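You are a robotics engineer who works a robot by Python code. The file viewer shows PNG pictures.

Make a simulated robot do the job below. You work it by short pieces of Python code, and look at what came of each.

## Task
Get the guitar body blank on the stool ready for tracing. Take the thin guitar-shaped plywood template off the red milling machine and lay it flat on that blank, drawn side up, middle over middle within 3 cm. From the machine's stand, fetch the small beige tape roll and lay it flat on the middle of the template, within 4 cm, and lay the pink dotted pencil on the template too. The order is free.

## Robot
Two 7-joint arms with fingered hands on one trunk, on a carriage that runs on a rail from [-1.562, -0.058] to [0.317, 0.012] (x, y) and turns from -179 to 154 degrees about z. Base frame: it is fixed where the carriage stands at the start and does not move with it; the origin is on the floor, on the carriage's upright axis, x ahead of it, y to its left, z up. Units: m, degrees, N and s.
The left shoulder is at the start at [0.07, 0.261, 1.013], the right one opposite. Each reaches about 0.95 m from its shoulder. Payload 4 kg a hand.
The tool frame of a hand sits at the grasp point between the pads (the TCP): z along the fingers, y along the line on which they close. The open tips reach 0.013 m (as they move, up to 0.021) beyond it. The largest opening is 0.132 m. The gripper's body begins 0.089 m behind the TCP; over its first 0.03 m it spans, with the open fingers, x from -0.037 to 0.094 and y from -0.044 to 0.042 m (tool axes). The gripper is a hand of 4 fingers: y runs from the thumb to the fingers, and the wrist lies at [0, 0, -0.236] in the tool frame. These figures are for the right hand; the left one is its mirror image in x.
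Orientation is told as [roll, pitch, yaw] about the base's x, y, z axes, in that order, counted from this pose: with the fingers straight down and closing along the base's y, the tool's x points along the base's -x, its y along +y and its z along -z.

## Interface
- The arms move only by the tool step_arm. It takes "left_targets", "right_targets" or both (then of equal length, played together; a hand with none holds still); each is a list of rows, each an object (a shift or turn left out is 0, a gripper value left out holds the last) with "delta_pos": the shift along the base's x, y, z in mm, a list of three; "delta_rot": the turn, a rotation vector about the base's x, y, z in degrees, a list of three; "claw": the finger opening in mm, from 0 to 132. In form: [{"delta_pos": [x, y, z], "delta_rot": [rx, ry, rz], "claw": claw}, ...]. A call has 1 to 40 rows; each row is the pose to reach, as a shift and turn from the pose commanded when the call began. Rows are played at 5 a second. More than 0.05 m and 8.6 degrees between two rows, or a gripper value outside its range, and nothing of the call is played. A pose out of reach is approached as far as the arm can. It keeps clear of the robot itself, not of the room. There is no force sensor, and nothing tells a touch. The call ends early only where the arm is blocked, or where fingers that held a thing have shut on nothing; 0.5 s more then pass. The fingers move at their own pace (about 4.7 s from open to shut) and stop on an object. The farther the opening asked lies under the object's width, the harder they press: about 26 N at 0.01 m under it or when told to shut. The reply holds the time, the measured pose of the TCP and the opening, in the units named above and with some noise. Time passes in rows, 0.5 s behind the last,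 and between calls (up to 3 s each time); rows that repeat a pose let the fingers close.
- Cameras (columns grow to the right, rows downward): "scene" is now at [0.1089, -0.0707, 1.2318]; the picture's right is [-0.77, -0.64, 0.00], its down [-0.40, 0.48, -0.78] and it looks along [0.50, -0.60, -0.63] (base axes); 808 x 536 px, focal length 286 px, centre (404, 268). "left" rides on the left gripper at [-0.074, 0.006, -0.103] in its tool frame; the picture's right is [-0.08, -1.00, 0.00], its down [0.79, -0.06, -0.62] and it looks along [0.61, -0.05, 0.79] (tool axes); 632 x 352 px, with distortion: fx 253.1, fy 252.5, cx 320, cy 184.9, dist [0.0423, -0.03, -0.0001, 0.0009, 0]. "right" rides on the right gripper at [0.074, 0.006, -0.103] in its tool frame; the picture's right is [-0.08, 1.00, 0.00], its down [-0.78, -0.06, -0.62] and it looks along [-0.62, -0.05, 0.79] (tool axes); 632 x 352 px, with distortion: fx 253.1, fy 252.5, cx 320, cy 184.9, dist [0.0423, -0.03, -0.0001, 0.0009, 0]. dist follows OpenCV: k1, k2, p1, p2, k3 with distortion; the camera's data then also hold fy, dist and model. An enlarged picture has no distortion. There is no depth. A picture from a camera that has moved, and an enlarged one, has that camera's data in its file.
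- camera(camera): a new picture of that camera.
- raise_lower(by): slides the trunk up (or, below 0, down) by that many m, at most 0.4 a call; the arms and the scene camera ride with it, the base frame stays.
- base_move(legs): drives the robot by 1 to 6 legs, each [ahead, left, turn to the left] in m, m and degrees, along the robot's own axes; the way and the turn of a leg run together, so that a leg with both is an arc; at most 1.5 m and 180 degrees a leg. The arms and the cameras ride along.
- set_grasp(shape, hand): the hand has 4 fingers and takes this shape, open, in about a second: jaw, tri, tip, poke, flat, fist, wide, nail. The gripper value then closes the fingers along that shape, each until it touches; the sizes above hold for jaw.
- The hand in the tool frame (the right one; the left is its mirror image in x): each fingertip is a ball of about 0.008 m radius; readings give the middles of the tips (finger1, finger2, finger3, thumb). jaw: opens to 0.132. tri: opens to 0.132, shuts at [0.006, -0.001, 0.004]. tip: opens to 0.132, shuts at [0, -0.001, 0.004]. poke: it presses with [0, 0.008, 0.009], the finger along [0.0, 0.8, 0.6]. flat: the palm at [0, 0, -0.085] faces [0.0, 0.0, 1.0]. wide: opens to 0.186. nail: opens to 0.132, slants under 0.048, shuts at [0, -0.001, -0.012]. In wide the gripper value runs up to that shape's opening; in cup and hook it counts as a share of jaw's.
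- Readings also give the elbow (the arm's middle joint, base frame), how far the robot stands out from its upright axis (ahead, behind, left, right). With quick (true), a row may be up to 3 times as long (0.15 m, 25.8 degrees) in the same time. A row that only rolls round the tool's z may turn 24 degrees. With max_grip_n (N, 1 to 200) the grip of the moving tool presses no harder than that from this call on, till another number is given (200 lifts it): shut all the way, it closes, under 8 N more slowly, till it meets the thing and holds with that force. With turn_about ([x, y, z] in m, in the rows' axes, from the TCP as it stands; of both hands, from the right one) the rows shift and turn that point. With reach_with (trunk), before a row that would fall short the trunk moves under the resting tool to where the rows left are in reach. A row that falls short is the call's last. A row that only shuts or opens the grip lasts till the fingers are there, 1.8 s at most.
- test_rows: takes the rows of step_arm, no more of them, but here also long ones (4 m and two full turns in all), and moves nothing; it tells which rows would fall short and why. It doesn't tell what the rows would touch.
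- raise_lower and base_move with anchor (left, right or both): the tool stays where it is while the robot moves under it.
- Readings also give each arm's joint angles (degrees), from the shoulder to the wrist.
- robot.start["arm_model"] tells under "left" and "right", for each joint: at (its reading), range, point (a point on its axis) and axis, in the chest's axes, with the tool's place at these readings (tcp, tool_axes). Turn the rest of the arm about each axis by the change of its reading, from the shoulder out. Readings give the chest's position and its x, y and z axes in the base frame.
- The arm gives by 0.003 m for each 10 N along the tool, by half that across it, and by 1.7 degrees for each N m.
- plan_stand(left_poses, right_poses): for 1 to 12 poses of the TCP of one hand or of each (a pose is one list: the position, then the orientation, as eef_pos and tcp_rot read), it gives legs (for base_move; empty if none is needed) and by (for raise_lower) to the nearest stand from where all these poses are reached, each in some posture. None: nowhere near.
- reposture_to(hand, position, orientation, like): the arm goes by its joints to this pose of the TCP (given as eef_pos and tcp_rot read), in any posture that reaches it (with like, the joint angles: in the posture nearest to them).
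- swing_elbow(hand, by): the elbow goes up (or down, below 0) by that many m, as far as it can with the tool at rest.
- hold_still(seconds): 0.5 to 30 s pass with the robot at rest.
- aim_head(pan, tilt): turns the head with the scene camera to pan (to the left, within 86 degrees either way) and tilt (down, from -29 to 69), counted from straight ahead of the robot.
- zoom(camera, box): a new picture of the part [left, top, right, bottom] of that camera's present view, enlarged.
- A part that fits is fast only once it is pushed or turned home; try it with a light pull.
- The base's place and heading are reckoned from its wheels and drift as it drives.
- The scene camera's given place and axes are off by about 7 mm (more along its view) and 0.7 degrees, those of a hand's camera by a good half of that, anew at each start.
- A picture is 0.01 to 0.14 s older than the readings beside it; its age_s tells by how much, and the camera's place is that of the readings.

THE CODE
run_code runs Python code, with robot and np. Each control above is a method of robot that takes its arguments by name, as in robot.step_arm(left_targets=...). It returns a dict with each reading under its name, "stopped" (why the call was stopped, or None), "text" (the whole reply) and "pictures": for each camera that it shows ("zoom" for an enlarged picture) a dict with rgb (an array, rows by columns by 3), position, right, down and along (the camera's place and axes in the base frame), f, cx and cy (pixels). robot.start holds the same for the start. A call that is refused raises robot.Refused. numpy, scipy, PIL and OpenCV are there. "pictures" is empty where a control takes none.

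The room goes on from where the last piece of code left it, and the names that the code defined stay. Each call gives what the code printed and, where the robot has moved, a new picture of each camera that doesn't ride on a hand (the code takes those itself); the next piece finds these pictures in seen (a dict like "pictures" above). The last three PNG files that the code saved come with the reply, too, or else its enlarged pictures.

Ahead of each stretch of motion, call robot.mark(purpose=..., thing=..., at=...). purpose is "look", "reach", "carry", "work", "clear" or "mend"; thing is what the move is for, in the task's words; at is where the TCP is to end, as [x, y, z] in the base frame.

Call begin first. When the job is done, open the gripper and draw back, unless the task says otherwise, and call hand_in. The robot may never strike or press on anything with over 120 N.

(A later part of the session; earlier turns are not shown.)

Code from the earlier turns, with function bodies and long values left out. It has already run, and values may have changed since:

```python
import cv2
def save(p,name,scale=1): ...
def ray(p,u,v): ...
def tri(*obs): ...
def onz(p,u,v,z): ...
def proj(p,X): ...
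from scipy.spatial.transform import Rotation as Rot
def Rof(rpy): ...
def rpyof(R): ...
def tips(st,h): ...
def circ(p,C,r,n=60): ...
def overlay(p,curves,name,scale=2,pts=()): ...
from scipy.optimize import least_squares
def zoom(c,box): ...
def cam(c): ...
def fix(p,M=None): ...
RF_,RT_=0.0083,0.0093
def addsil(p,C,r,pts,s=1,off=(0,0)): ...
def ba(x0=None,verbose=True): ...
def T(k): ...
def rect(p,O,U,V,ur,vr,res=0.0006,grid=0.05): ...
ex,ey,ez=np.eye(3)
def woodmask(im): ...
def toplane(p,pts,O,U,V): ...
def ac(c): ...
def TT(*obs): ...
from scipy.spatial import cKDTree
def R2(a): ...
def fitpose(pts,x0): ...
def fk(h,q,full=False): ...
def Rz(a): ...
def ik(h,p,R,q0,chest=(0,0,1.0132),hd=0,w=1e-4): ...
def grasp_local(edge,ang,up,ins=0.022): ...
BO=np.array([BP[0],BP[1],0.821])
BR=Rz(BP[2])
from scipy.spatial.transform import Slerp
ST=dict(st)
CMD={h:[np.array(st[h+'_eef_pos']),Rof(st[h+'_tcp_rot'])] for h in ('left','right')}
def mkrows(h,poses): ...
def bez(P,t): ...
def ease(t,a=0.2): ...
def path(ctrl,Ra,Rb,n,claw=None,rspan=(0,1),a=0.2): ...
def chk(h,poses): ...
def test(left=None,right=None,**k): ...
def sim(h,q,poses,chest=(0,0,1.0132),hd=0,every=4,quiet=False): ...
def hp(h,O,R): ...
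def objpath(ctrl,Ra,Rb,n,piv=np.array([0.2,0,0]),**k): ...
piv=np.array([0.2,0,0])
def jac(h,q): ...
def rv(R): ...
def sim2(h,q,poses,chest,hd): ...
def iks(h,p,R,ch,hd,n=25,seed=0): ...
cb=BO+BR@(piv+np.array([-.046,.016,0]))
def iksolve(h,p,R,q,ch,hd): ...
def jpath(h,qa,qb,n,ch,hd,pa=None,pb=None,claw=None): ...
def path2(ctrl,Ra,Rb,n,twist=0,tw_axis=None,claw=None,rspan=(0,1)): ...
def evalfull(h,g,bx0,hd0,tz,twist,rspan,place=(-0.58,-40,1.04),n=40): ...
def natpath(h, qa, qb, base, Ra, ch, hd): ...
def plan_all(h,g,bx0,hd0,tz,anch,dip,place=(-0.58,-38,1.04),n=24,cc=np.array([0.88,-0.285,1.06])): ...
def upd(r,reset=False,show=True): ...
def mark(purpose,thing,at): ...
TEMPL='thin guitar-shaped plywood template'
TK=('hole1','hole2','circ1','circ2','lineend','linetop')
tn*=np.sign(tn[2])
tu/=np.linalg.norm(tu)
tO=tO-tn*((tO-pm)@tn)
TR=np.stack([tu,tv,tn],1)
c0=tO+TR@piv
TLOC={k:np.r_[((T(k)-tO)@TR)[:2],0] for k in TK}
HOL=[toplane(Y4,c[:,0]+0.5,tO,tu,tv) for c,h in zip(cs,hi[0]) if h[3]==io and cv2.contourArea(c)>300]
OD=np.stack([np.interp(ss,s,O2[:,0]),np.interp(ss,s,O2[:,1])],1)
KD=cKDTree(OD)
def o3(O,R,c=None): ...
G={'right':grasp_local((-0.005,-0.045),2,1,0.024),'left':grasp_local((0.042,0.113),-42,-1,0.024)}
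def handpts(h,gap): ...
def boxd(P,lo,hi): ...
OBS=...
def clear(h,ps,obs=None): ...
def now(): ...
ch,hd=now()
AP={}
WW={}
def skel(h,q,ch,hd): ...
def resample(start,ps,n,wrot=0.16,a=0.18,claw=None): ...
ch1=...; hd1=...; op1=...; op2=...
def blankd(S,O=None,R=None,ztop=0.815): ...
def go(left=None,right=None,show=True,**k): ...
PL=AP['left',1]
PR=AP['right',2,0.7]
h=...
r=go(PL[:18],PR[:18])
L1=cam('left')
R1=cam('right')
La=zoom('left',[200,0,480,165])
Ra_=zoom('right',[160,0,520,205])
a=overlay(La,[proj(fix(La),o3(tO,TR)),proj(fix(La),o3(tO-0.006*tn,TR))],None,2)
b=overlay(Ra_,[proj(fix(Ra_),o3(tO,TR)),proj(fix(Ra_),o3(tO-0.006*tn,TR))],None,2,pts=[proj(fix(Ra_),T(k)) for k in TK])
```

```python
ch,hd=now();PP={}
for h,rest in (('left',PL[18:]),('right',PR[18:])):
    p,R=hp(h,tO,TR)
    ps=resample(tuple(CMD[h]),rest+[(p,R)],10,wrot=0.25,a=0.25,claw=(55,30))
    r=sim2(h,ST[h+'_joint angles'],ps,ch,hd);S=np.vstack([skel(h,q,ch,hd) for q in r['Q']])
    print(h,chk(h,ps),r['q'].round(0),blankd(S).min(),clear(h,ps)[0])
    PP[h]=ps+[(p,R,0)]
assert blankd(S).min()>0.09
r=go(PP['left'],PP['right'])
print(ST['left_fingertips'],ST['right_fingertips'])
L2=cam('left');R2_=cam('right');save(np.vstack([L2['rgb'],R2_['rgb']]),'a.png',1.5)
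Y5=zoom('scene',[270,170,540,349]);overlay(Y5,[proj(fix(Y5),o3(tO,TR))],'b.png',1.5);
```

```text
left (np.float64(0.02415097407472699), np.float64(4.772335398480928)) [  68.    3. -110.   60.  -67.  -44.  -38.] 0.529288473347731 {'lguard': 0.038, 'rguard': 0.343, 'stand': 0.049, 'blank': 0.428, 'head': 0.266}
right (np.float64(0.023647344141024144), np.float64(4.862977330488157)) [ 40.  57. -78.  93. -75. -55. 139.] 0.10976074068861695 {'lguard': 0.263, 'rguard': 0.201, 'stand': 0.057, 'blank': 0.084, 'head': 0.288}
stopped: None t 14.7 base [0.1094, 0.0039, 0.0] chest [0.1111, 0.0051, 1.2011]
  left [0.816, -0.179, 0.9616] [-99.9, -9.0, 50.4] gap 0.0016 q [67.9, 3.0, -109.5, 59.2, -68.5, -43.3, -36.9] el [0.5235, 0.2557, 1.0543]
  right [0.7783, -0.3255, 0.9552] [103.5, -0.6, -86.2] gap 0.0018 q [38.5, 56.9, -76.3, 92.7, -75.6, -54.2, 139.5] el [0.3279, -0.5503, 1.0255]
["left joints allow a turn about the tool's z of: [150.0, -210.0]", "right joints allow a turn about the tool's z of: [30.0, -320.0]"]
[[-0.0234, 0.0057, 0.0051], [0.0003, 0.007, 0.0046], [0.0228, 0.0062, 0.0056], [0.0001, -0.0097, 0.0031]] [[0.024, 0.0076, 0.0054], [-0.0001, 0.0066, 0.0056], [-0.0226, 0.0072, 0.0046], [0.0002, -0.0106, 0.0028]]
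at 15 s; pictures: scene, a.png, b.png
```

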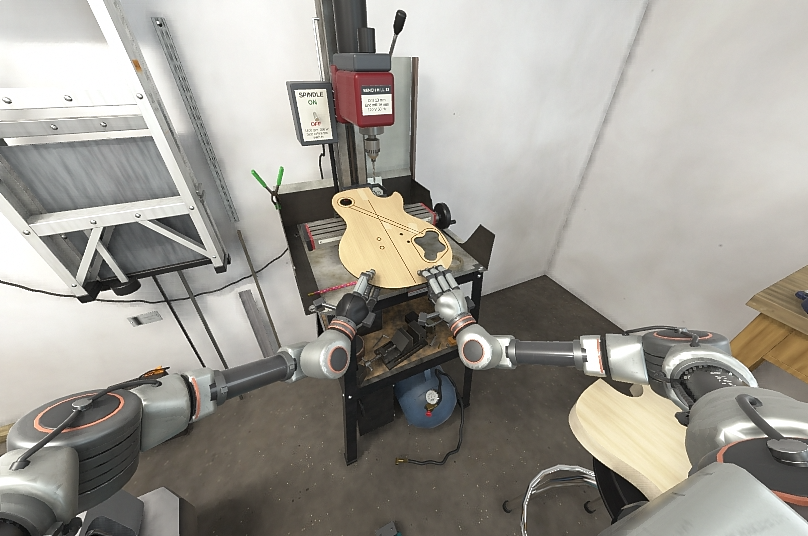

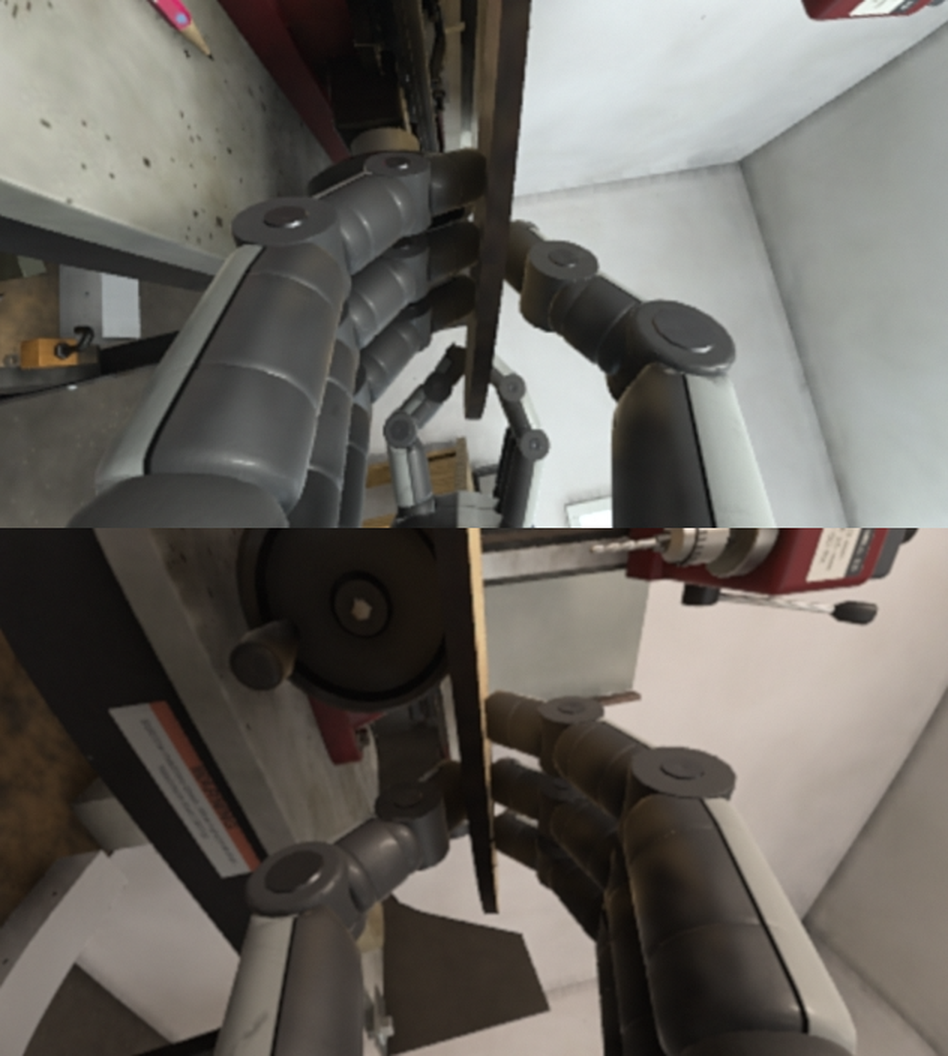

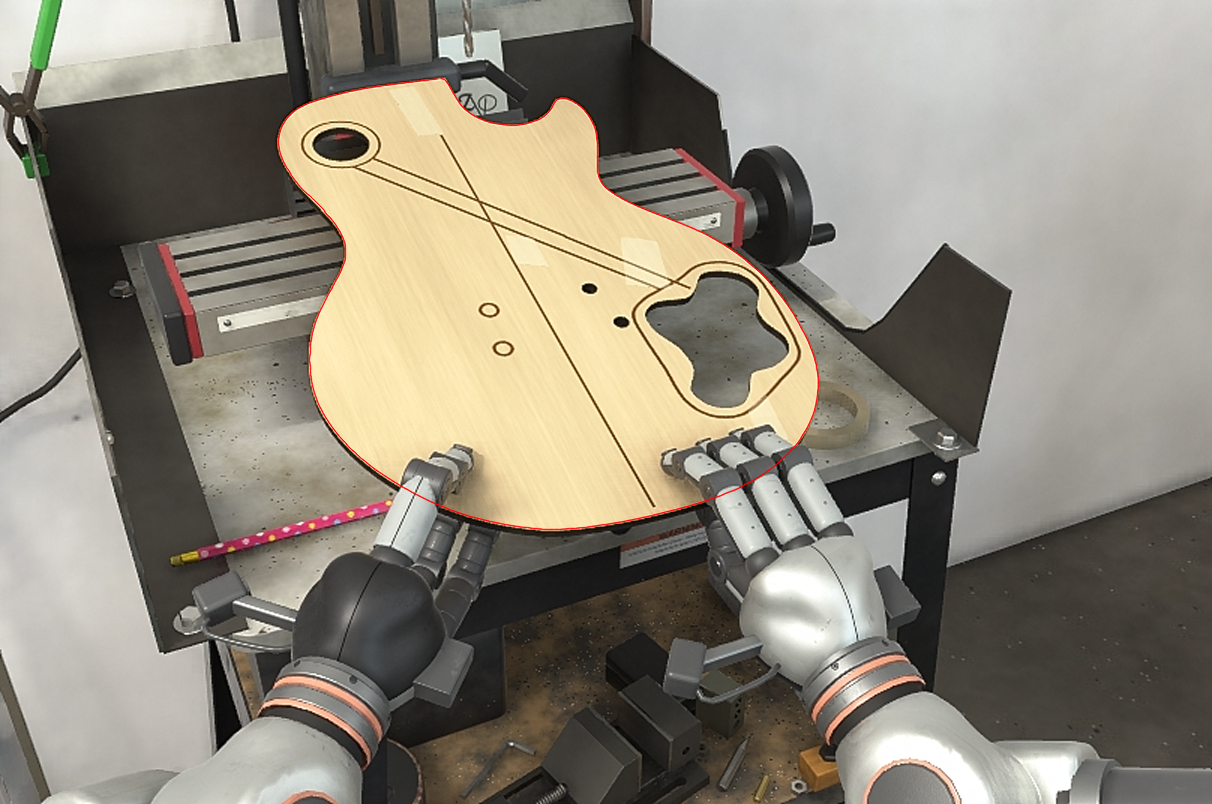

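```python
def both(op,claw=None): return [[hp(h,*o)+(claw,) for o in op] for h in ('left','right')]
mark('carry',TEMPL,hp('right',cb-BR@piv,BR)[0])
c1=c0+0.028*tn-0.006*tu
op=objpath([c0,c1],TR,TR,5)
r=go(*both(op));OBJ=op[-1]
print(ST['left_fingertips'],ST['right_fingertips'])
L2=cam('left');R2_=cam('right');save(np.vstack([L2['rgb'],R2_['rgb']]),'a.png',1.5)
Y5=zoom('scene',[270,170,540,349]);overlay(Y5,[proj(fix(Y5),o3(*OBJ))],'b.png',1.5);
```

```text
stopped: None t 16.6 base [0.1094, 0.0039, 0.0] chest [0.1114, 0.0049, 1.201]
  left [0.8033, -0.1779, 0.9877] [-99.7, -8.8, 50.6] gap 0.0023 q [68.8, 5.5, -107.3, 66.6, -63.7, -43.3, -44.6] el [0.525, 0.2717, 1.0606]
  right [0.7661, -0.3236, 0.9798] [103.4, -0.4, -86.1] gap 0.0018 q [38.2, 59.6, -75.1, 98.4, -72.6, -54.0, 135.7] el [0.3166, -0.5616, 1.0402]
["left joints allow a turn about the tool's z of: [140.0, -220.0]", "right joints allow a turn about the tool's z of: [40.0, -310.0]"]
[[-0.0236, 0.0074, 0.0053], [0.0003, 0.007, 0.0046], [0.0228, 0.0062, 0.0056], [0.0001, -0.0097, 0.0031]] [[0.0222, 0.0081, 0.0045], [-0.0001, 0.0066, 0.0056], [-0.0226, 0.0072, 0.0046], [0.0002, -0.0106, 0.0028]]
at 17 s; pictures: scene, a.png, b.png
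```

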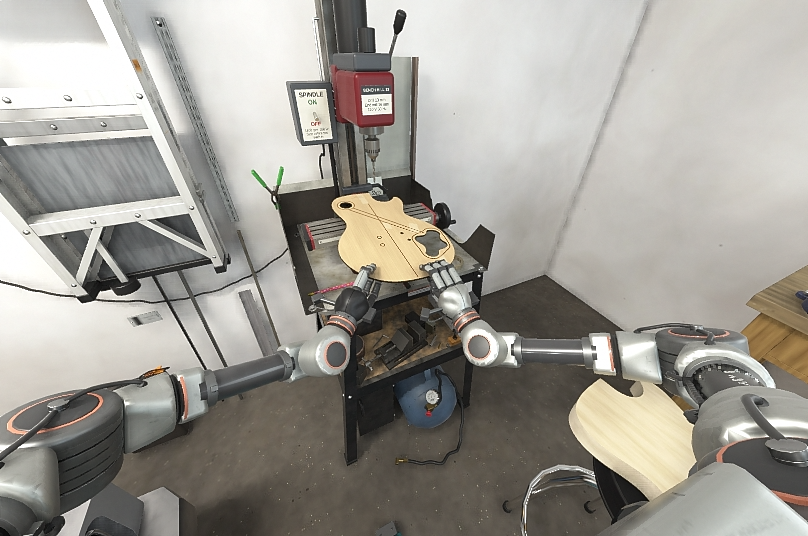

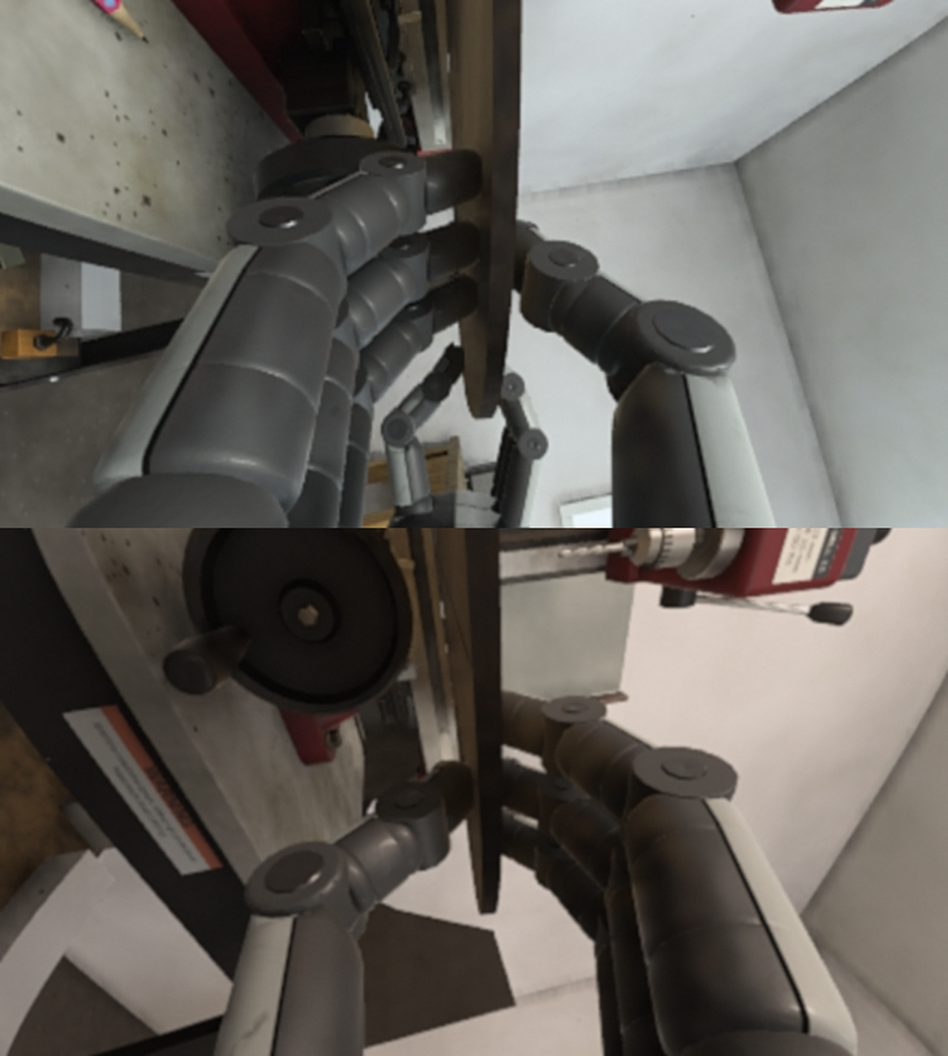

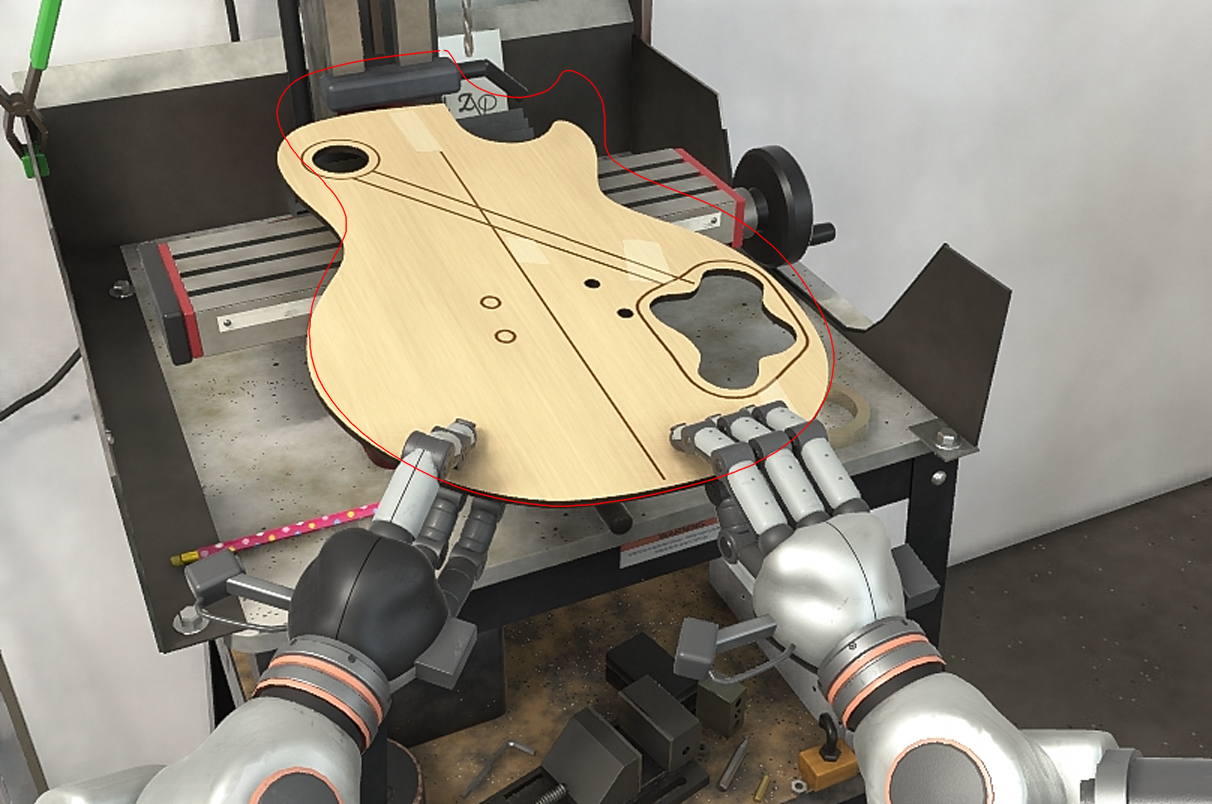

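```python
def pnp(p,obs,O0,R0_,s=1.5):
    q=fix(p);X=np.array([TLOC[k] for k in obs]);U=np.array(list(obs.values()))/s
    f=lambda x:(proj(q,O0+x[:3]+X@(Rot.from_rotvec(x[3:]).as_matrix()@R0_).T)-U).ravel()
    r=least_squares(f,np.zeros(6),x_scale=0.01);return O0+r.x[:3],Rot.from_rotvec(r.x[3:]).as_matrix()@R0_,np.abs(r.fun).max()
O_,R_,e=pnp(Y5,{'hole1':(625.5,313),'hole2':(592,283.5),'circ1':(505.5,336.5),'circ2':(490.5,302.5),'lineend':(664,479),'linetop':(442,152)},*OBJ)
print(O_,R_[:,2],e,np.degrees(rv(OBJ[1].T@R_)))
for y in (-0.17,-0.27,-0.38):
    for x in (1.001,1.105): print(x,y,O_[2]-(R_[0,2]*(x-O_[0])+R_[1,2]*(y-O_[1]))/R_[2,2]-0.006)
for h in G: print(h,((tips(ST,h)-O_)@R_))
La=zoom('left',[230,215,410,352]);Lb=zoom('left',[200,0,420,122]);Rb=zoom('right',[200,0,420,160])
g=lambda p:(255*(p['rgb']/255.)**0.6).astype(np.uint8)
save(g(La),'a.png',2);save(np.vstack([g(Lb),g(Rb)]),'b.png',1.5)
overlay(Y5,[proj(fix(Y5),o3(O_,R_))],'c.png',1.5);
```

```text
[ 0.747  -0.2787  0.9808] [-0.1229 -0.038   0.9917] 0.3001308831535425 [1.8495 6.2029 0.114 ]
1.001 -0.17 1.0104271729970928
1.105 -0.17 1.0233179418283531
1.001 -0.27 1.0065969565414883
1.105 -0.27 1.0194877253727488
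1.001 -0.38 1.0023837184403235
1.105 -0.38 1.015274487271584
right [[ 0.0201 -0.023   0.0061]
 [ 0.0221 -0.0453  0.0056]
 [ 0.0218 -0.0678  0.0069]
 [ 0.0212 -0.0457 -0.0119]]
left [[ 0.0806  0.1124 -0.0096]
 [ 0.0641  0.0952 -0.0104]
 [ 0.0497  0.0778 -0.0105]
 [ 0.0614  0.0968  0.0061]]
at 17 s; pictures: a.png, b.png, c.png
```

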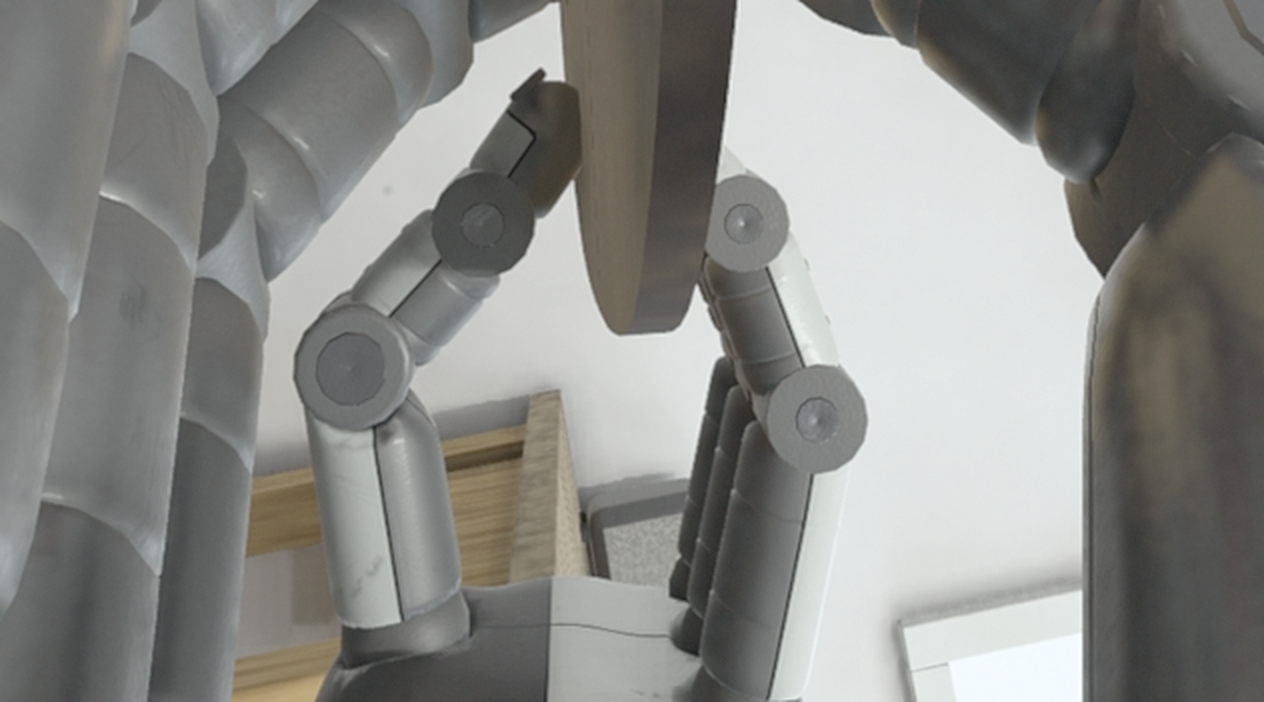

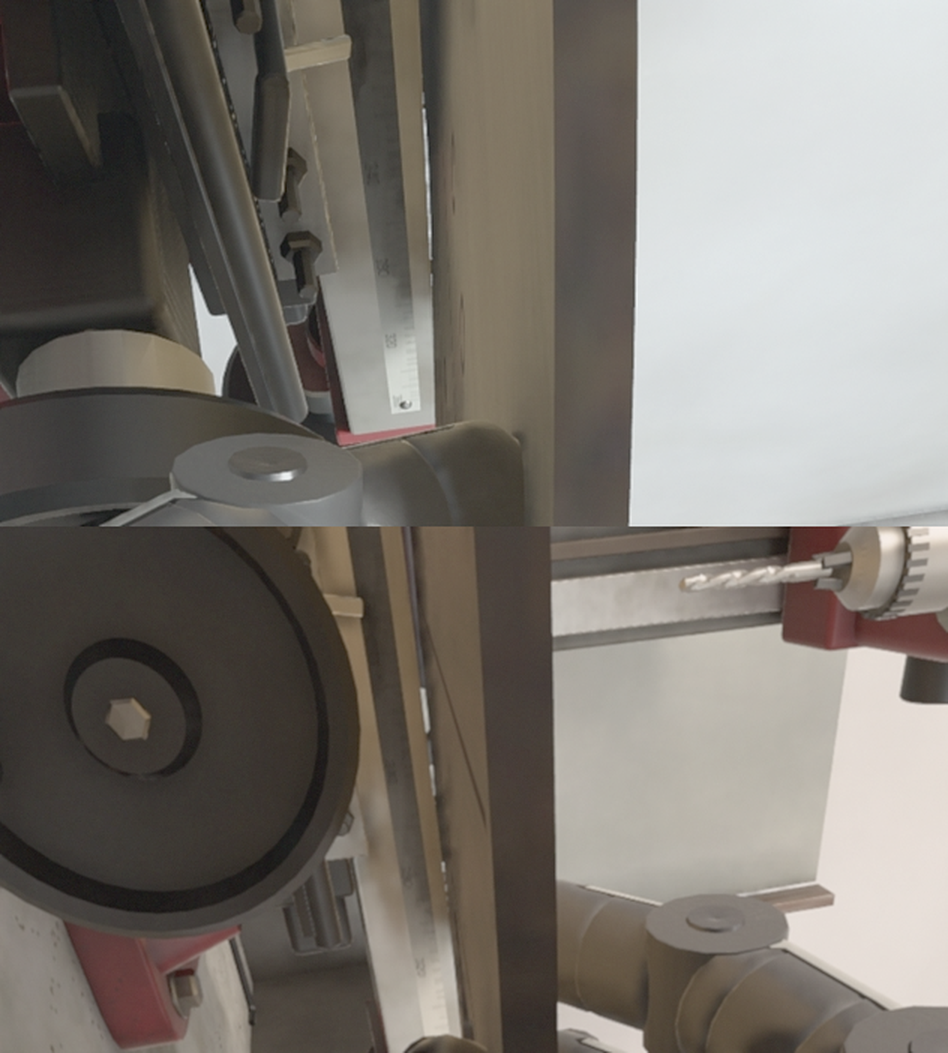

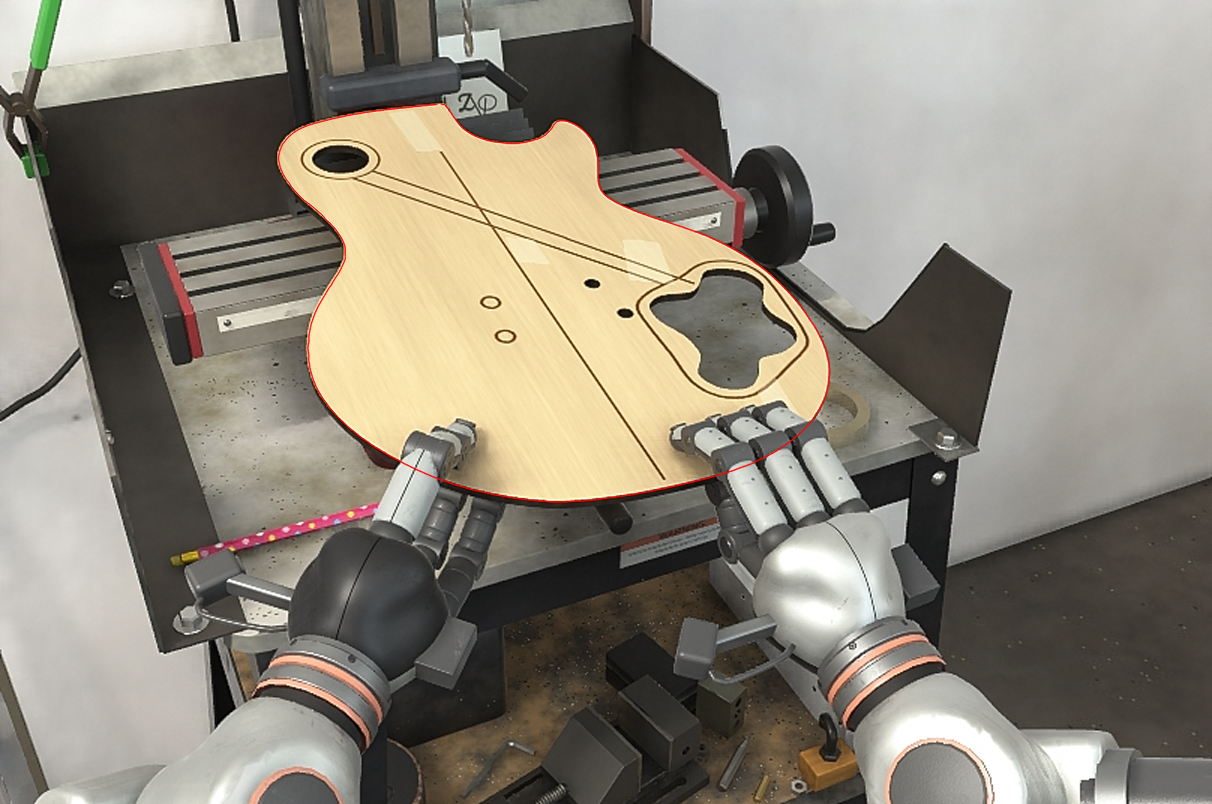

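```python
pR=np.array(ST['right_eef_pos']);RR=Rof(ST['right_tcp_rot'])
for nm,u,v,x in (('tDIP',482,225,0.011),('tPIP',350,369,0.012),('fDIP',743,222,0.033),('fPIP',817,420,0.034),('nail',542,68,0.0)):
    o,d=ray(fix(La),u/2,v/2);o=(o-pR)@RR;d=d@RR;print(nm,o+d*(x-o[0])/d[0])
overlay(La,[circ(fix(La),C,r) for C,r in zip(tips(ST,'right'),[RF_]*3+[RT_])],'a.png',2)
# own camera view
Rc_=zoom('right',[160,90,500,280]);save(g(Rc_),'b.png',2)
```

```text
tDIP [ 0.011  -0.0218 -0.0135]
tPIP [ 0.012  -0.0433 -0.0396]
fDIP [ 0.033   0.023  -0.0071]
fPIP [ 0.034   0.0368 -0.038 ]
nail [ 0.     -0.0131  0.0151]
at 17 s; pictures: a.png, b.png
```

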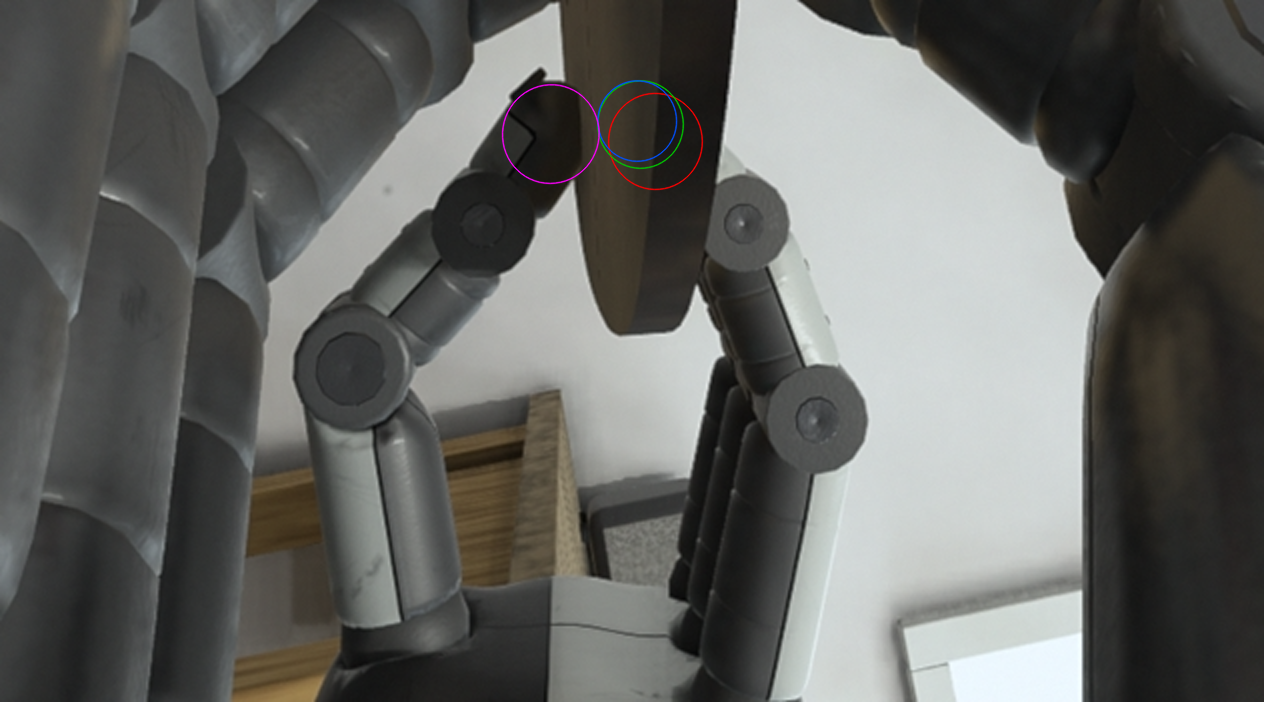

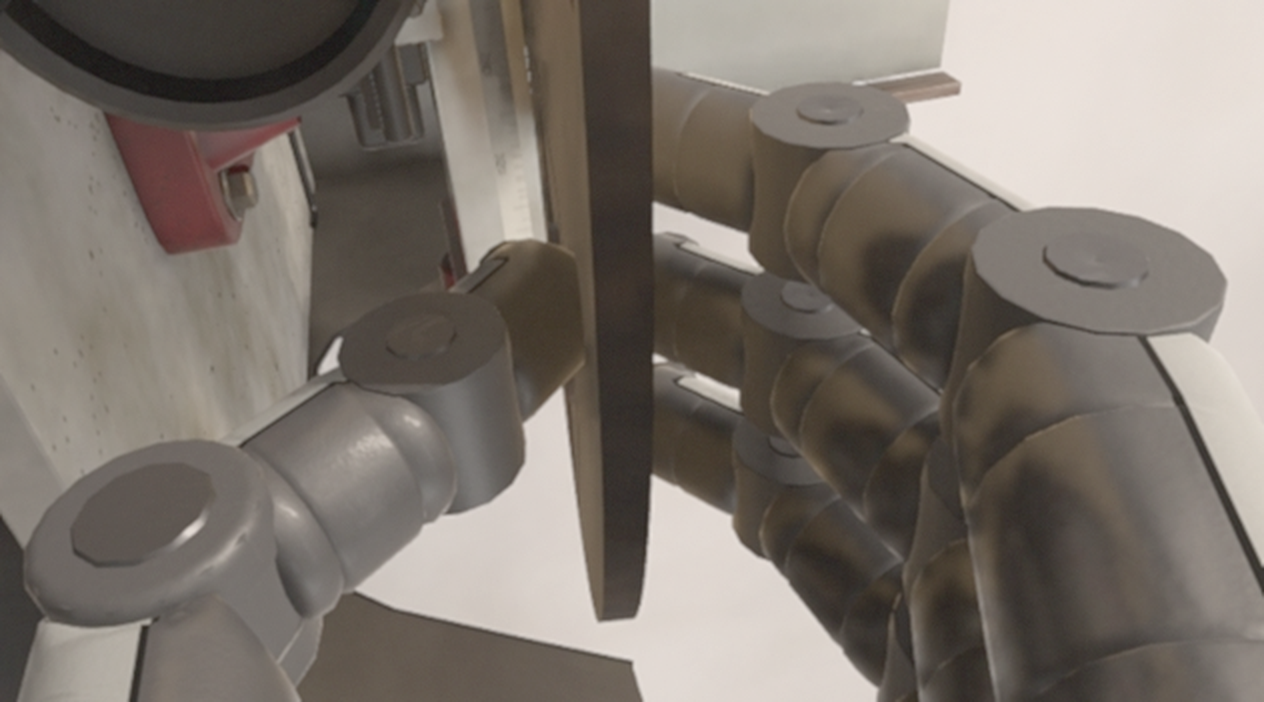

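```python
OBJ=(O_,R_);ch,hd=now()
gp,gR=grasp_local((-0.006,-0.038),8,1,0.073)
gR=gR@Rot.from_euler('x',-10,degrees=True).as_matrix()
pN,RN=O_+R_@gp,R_@gR;print(pN,RN[:,2],CMD['right'][1][:,2],np.degrees(np.arcsin(RN[2,2])))
p0,Ra=CMD['right']
ps=[(p0,Ra,26)]+path([p0,pN],Ra,RN,5,claw=26)+[(pN,RN,0)]
r=sim2('right',ST['right_joint angles'],ps,ch,hd);S=np.vstack([skel('right',q,ch,hd) for q in r['Q']])
OBS['wheel']=((0.86,-0.335,0.875),(0.89,-0.235,0.975));OBS['handle']=((0.815,-0.298,0.878),(0.87,-0.276,0.902))
c,W=clear('right',ps);print(r['q'].round(0),blankd(S).min(),c,cKDTree(clear('left',[tuple(CMD['left'])+(2,)])[1][0]).query(W[-1])[0].min())
print((np.array([pN+RN@[x,0,0.005] for x in (-.023,0,.023)])-O_)@R_, cKDTree(np.vstack(HOL)).query(((pN+RN@[-.023,0,0.005]-O_)@R_)[:2]))
print('wheel hub',*TT((Ra_,427/2,135/2),(Rb,128/1.5,(719-527)/1.5)))
test(right=ps);
```

```text
[ 0.8136 -0.3041  0.986 ] [0.9404 0.164  0.2979] [0.9709 0.0649 0.2306] 17.33431187767354
[ 44.  55. -75.  88. -83. -48. 150.] 0.14411957807466047 {'lguard': 0.242, 'rguard': 0.202, 'stand': 0.074, 'blank': 0.149, 'head': 0.243, 'wheel': 0.025, 'handle': 0.05} 0.05940539779473621
[[ 0.0738 -0.0499 -0.0011]
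 [ 0.0706 -0.0272 -0.0011]
 [ 0.0674 -0.0044 -0.0011]] (0.01154297529199191, 242)
wheel hub [ 0.8622 -0.2757  0.9253] [0.0007 0.0007]
every row is in reach
right fingertips at the last pose, as now bent (base frame): [[0.812, -0.281, 0.995], [0.816, -0.304, 0.994], [0.82, -0.326, 0.994], [0.819, -0.303, 0.977]]
at 17 s; pictures: scene
```

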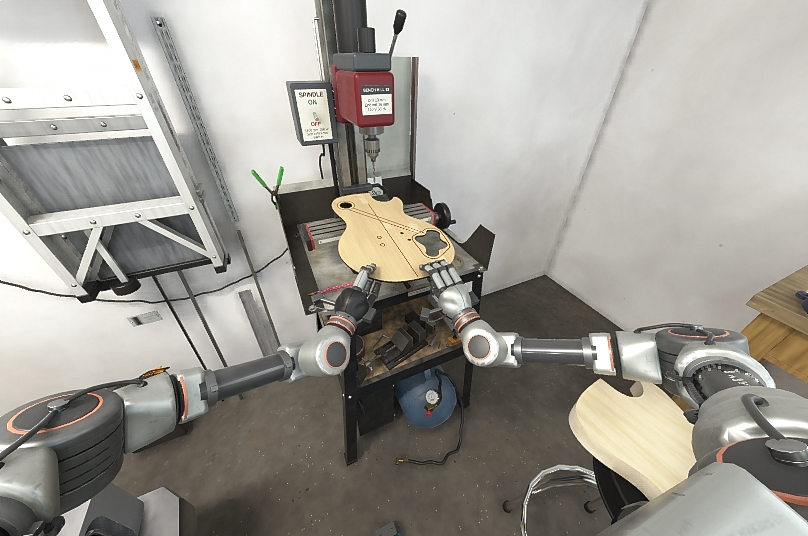

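```python
gp,gR=grasp_local((-0.006,-0.037),8,1,0.072)
gR=gR@Rot.from_euler('x',-8,degrees=True).as_matrix()
pN,RN=O_+R_@gp+0.001*ez,R_@gR
ps=[(p0,Ra,26)]+path([p0,pN],Ra,RN,5,claw=26)+[(pN,RN,0)]
mark('mend',TEMPL,pN)
r=go(right=ps)
print(ST['left_fingertips'],ST['right_fingertips'])
La=zoom('left',[200,180,440,352]);Rc_=cam('right')
save(np.vstack([g(La),g(Rc_)]),'a.png',1.5)
Y5=zoom('scene',[270,170,540,349]);overlay(Y5,[proj(fix(Y5),o3(*OBJ))],'b.png',1.5);
```

```text
stopped: None t 21.3 base [0.1094, 0.0039, 0.0] chest [0.1114, 0.005, 1.2007]
  left [0.8028, -0.1791, 0.9867] [-99.8, -9.2, 50.6] gap 0.0021 q [68.7, 5.5, -107.4, 66.7, -63.7, -43.5, -45.1] el [0.5256, 0.2696, 1.0577]
  right [0.8126, -0.3034, 0.9853] [105.2, 0.7, -80.0] gap 0.0012 q [44.7, 55.3, -76.6, 88.8, -80.2, -47.3, 147.4] el [0.3522, -0.5442, 1.0388]
["right joints allow a turn about the tool's z of: [20.0, -320.0]"]
[[-0.0228, 0.0068, 0.0053], [0.0003, 0.007, 0.0046], [0.0228, 0.0062, 0.0056], [0.0001, -0.0097, 0.0031]] [[0.023, 0.0079, 0.0048], [-0.0002, 0.0068, 0.0057], [-0.0226, 0.0072, 0.0046], [0.0003, -0.0113, 0.003]]
at 21 s; pictures: scene, a.png, b.png
```

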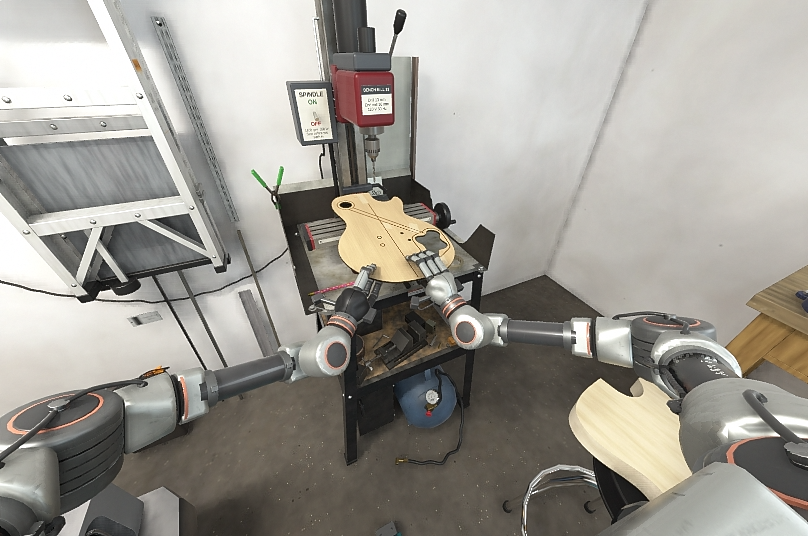

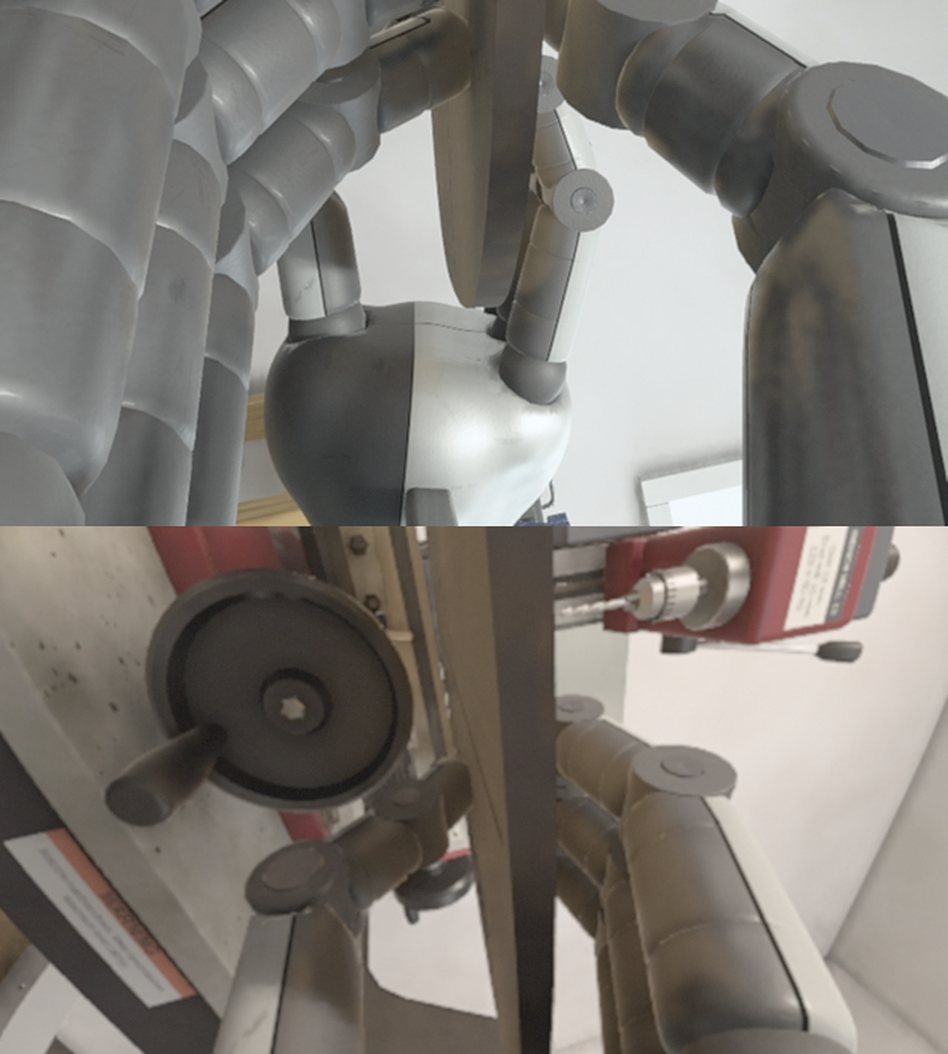

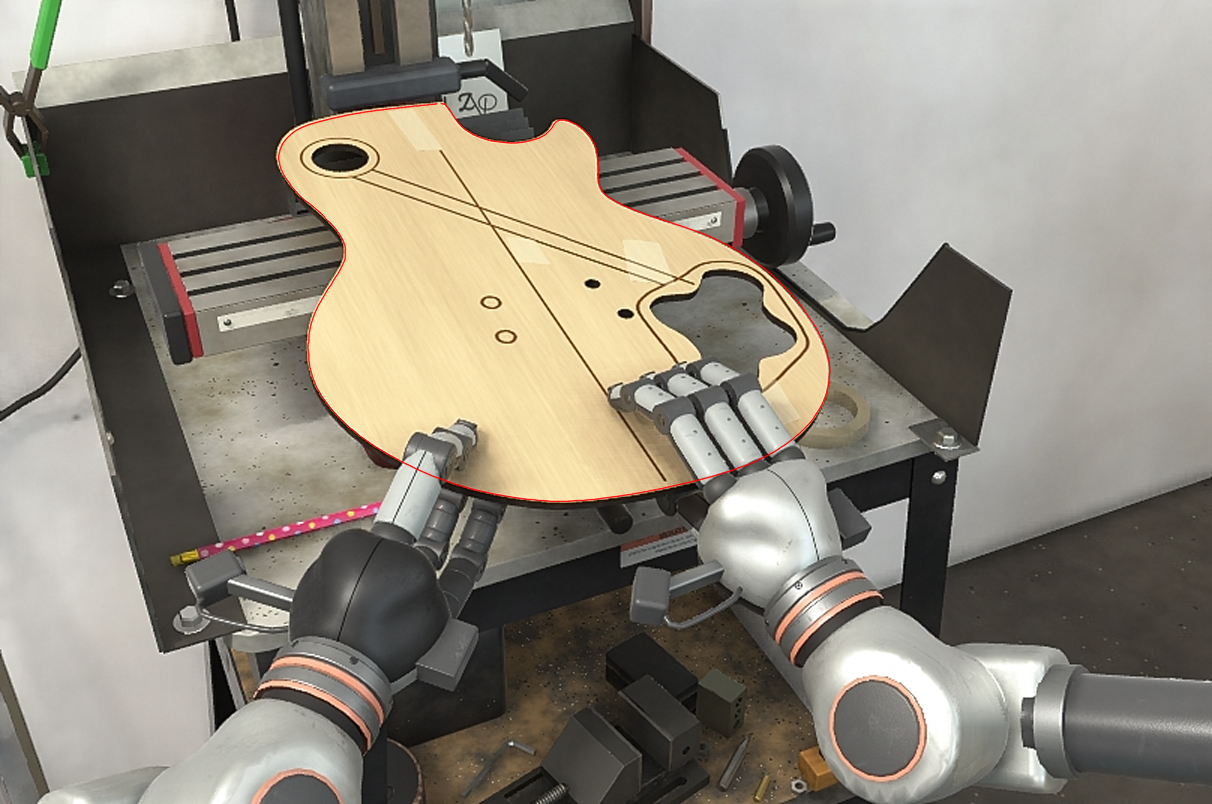

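```python
O_,R_,e=pnp(Y5,{'hole1':(625.5,313.5),'hole2':(592,283.5),'circ1':(506,337),'circ2':(491,302.5),'lineend':(665,481),'linetop':(440.5,151)},*OBJ);OBJ=(O_,R_);print(O_,R_[:,2],e)
def setG():
    for h in G: G[h]=((CMD[h][0]-OBJ[0])@OBJ[1],OBJ[1].T@CMD[h][1])
setG()
c1=O_+R_@piv
op=objpath([c1,c1+0.03*ez,c1+np.array([-0.015,0,0.05])],R_,R_,7)
cb=BO+BR@(piv+np.array([-.095,0,0]))
mark('carry',TEMPL,hp('right',cb-BR@piv,BR)[0])
r=go(*both(op));OBJ=op[-1]
print(ST['left_fingertips'],ST['right_fingertips'])
La=zoom('left',[200,180,440,352]);Rc_=cam('right')
save(np.vstack([g(La),g(Rc_)]),'a.png',1.5)
Y5=zoom('scene',[270,150,540,329]);overlay(Y5,[proj(fix(Y5),o3(*OBJ))],'b.png',1.5);
```

```text
[ 0.7474 -0.2796  0.9786] [-0.1307 -0.0418  0.9905] 0.20354916111438115
stopped: None t 23.0 base [0.1094, 0.0039, 0.0] chest [0.1101, 0.0042, 1.2005]
  left [0.789, -0.1788, 1.0377] [-99.7, -8.4, 50.7] gap 0.0012 q [71.9, 8.0, -105.5, 76.6, -54.4, -44.6, -55.1] el [0.53, 0.291, 1.0776]
  right [0.7977, -0.3041, 1.0364] [104.9, 0.8, -80.0] gap 0.0022 q [45.1, 59.8, -73.9, 98.2, -72.9, -45.4, 139.4] el [0.3382, -0.5617, 1.058]
["left joints allow a turn about the tool's z of: [140.0, -260.0]", "right joints allow a turn about the tool's z of: [30.0, -320.0]"]
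[[-0.0232, 0.0094, 0.006], [-0.0009, 0.0071, 0.004], [0.0231, 0.0034, 0.0052], [0.0007, -0.0116, 0.0036]] [[0.0229, 0.0084, 0.0044], [-0.0002, 0.0068, 0.0057], [-0.0232, 0.0061, 0.0046], [-0.0005, -0.0103, 0.0025]]
at 23 s; pictures: scene, a.png, b.png
```

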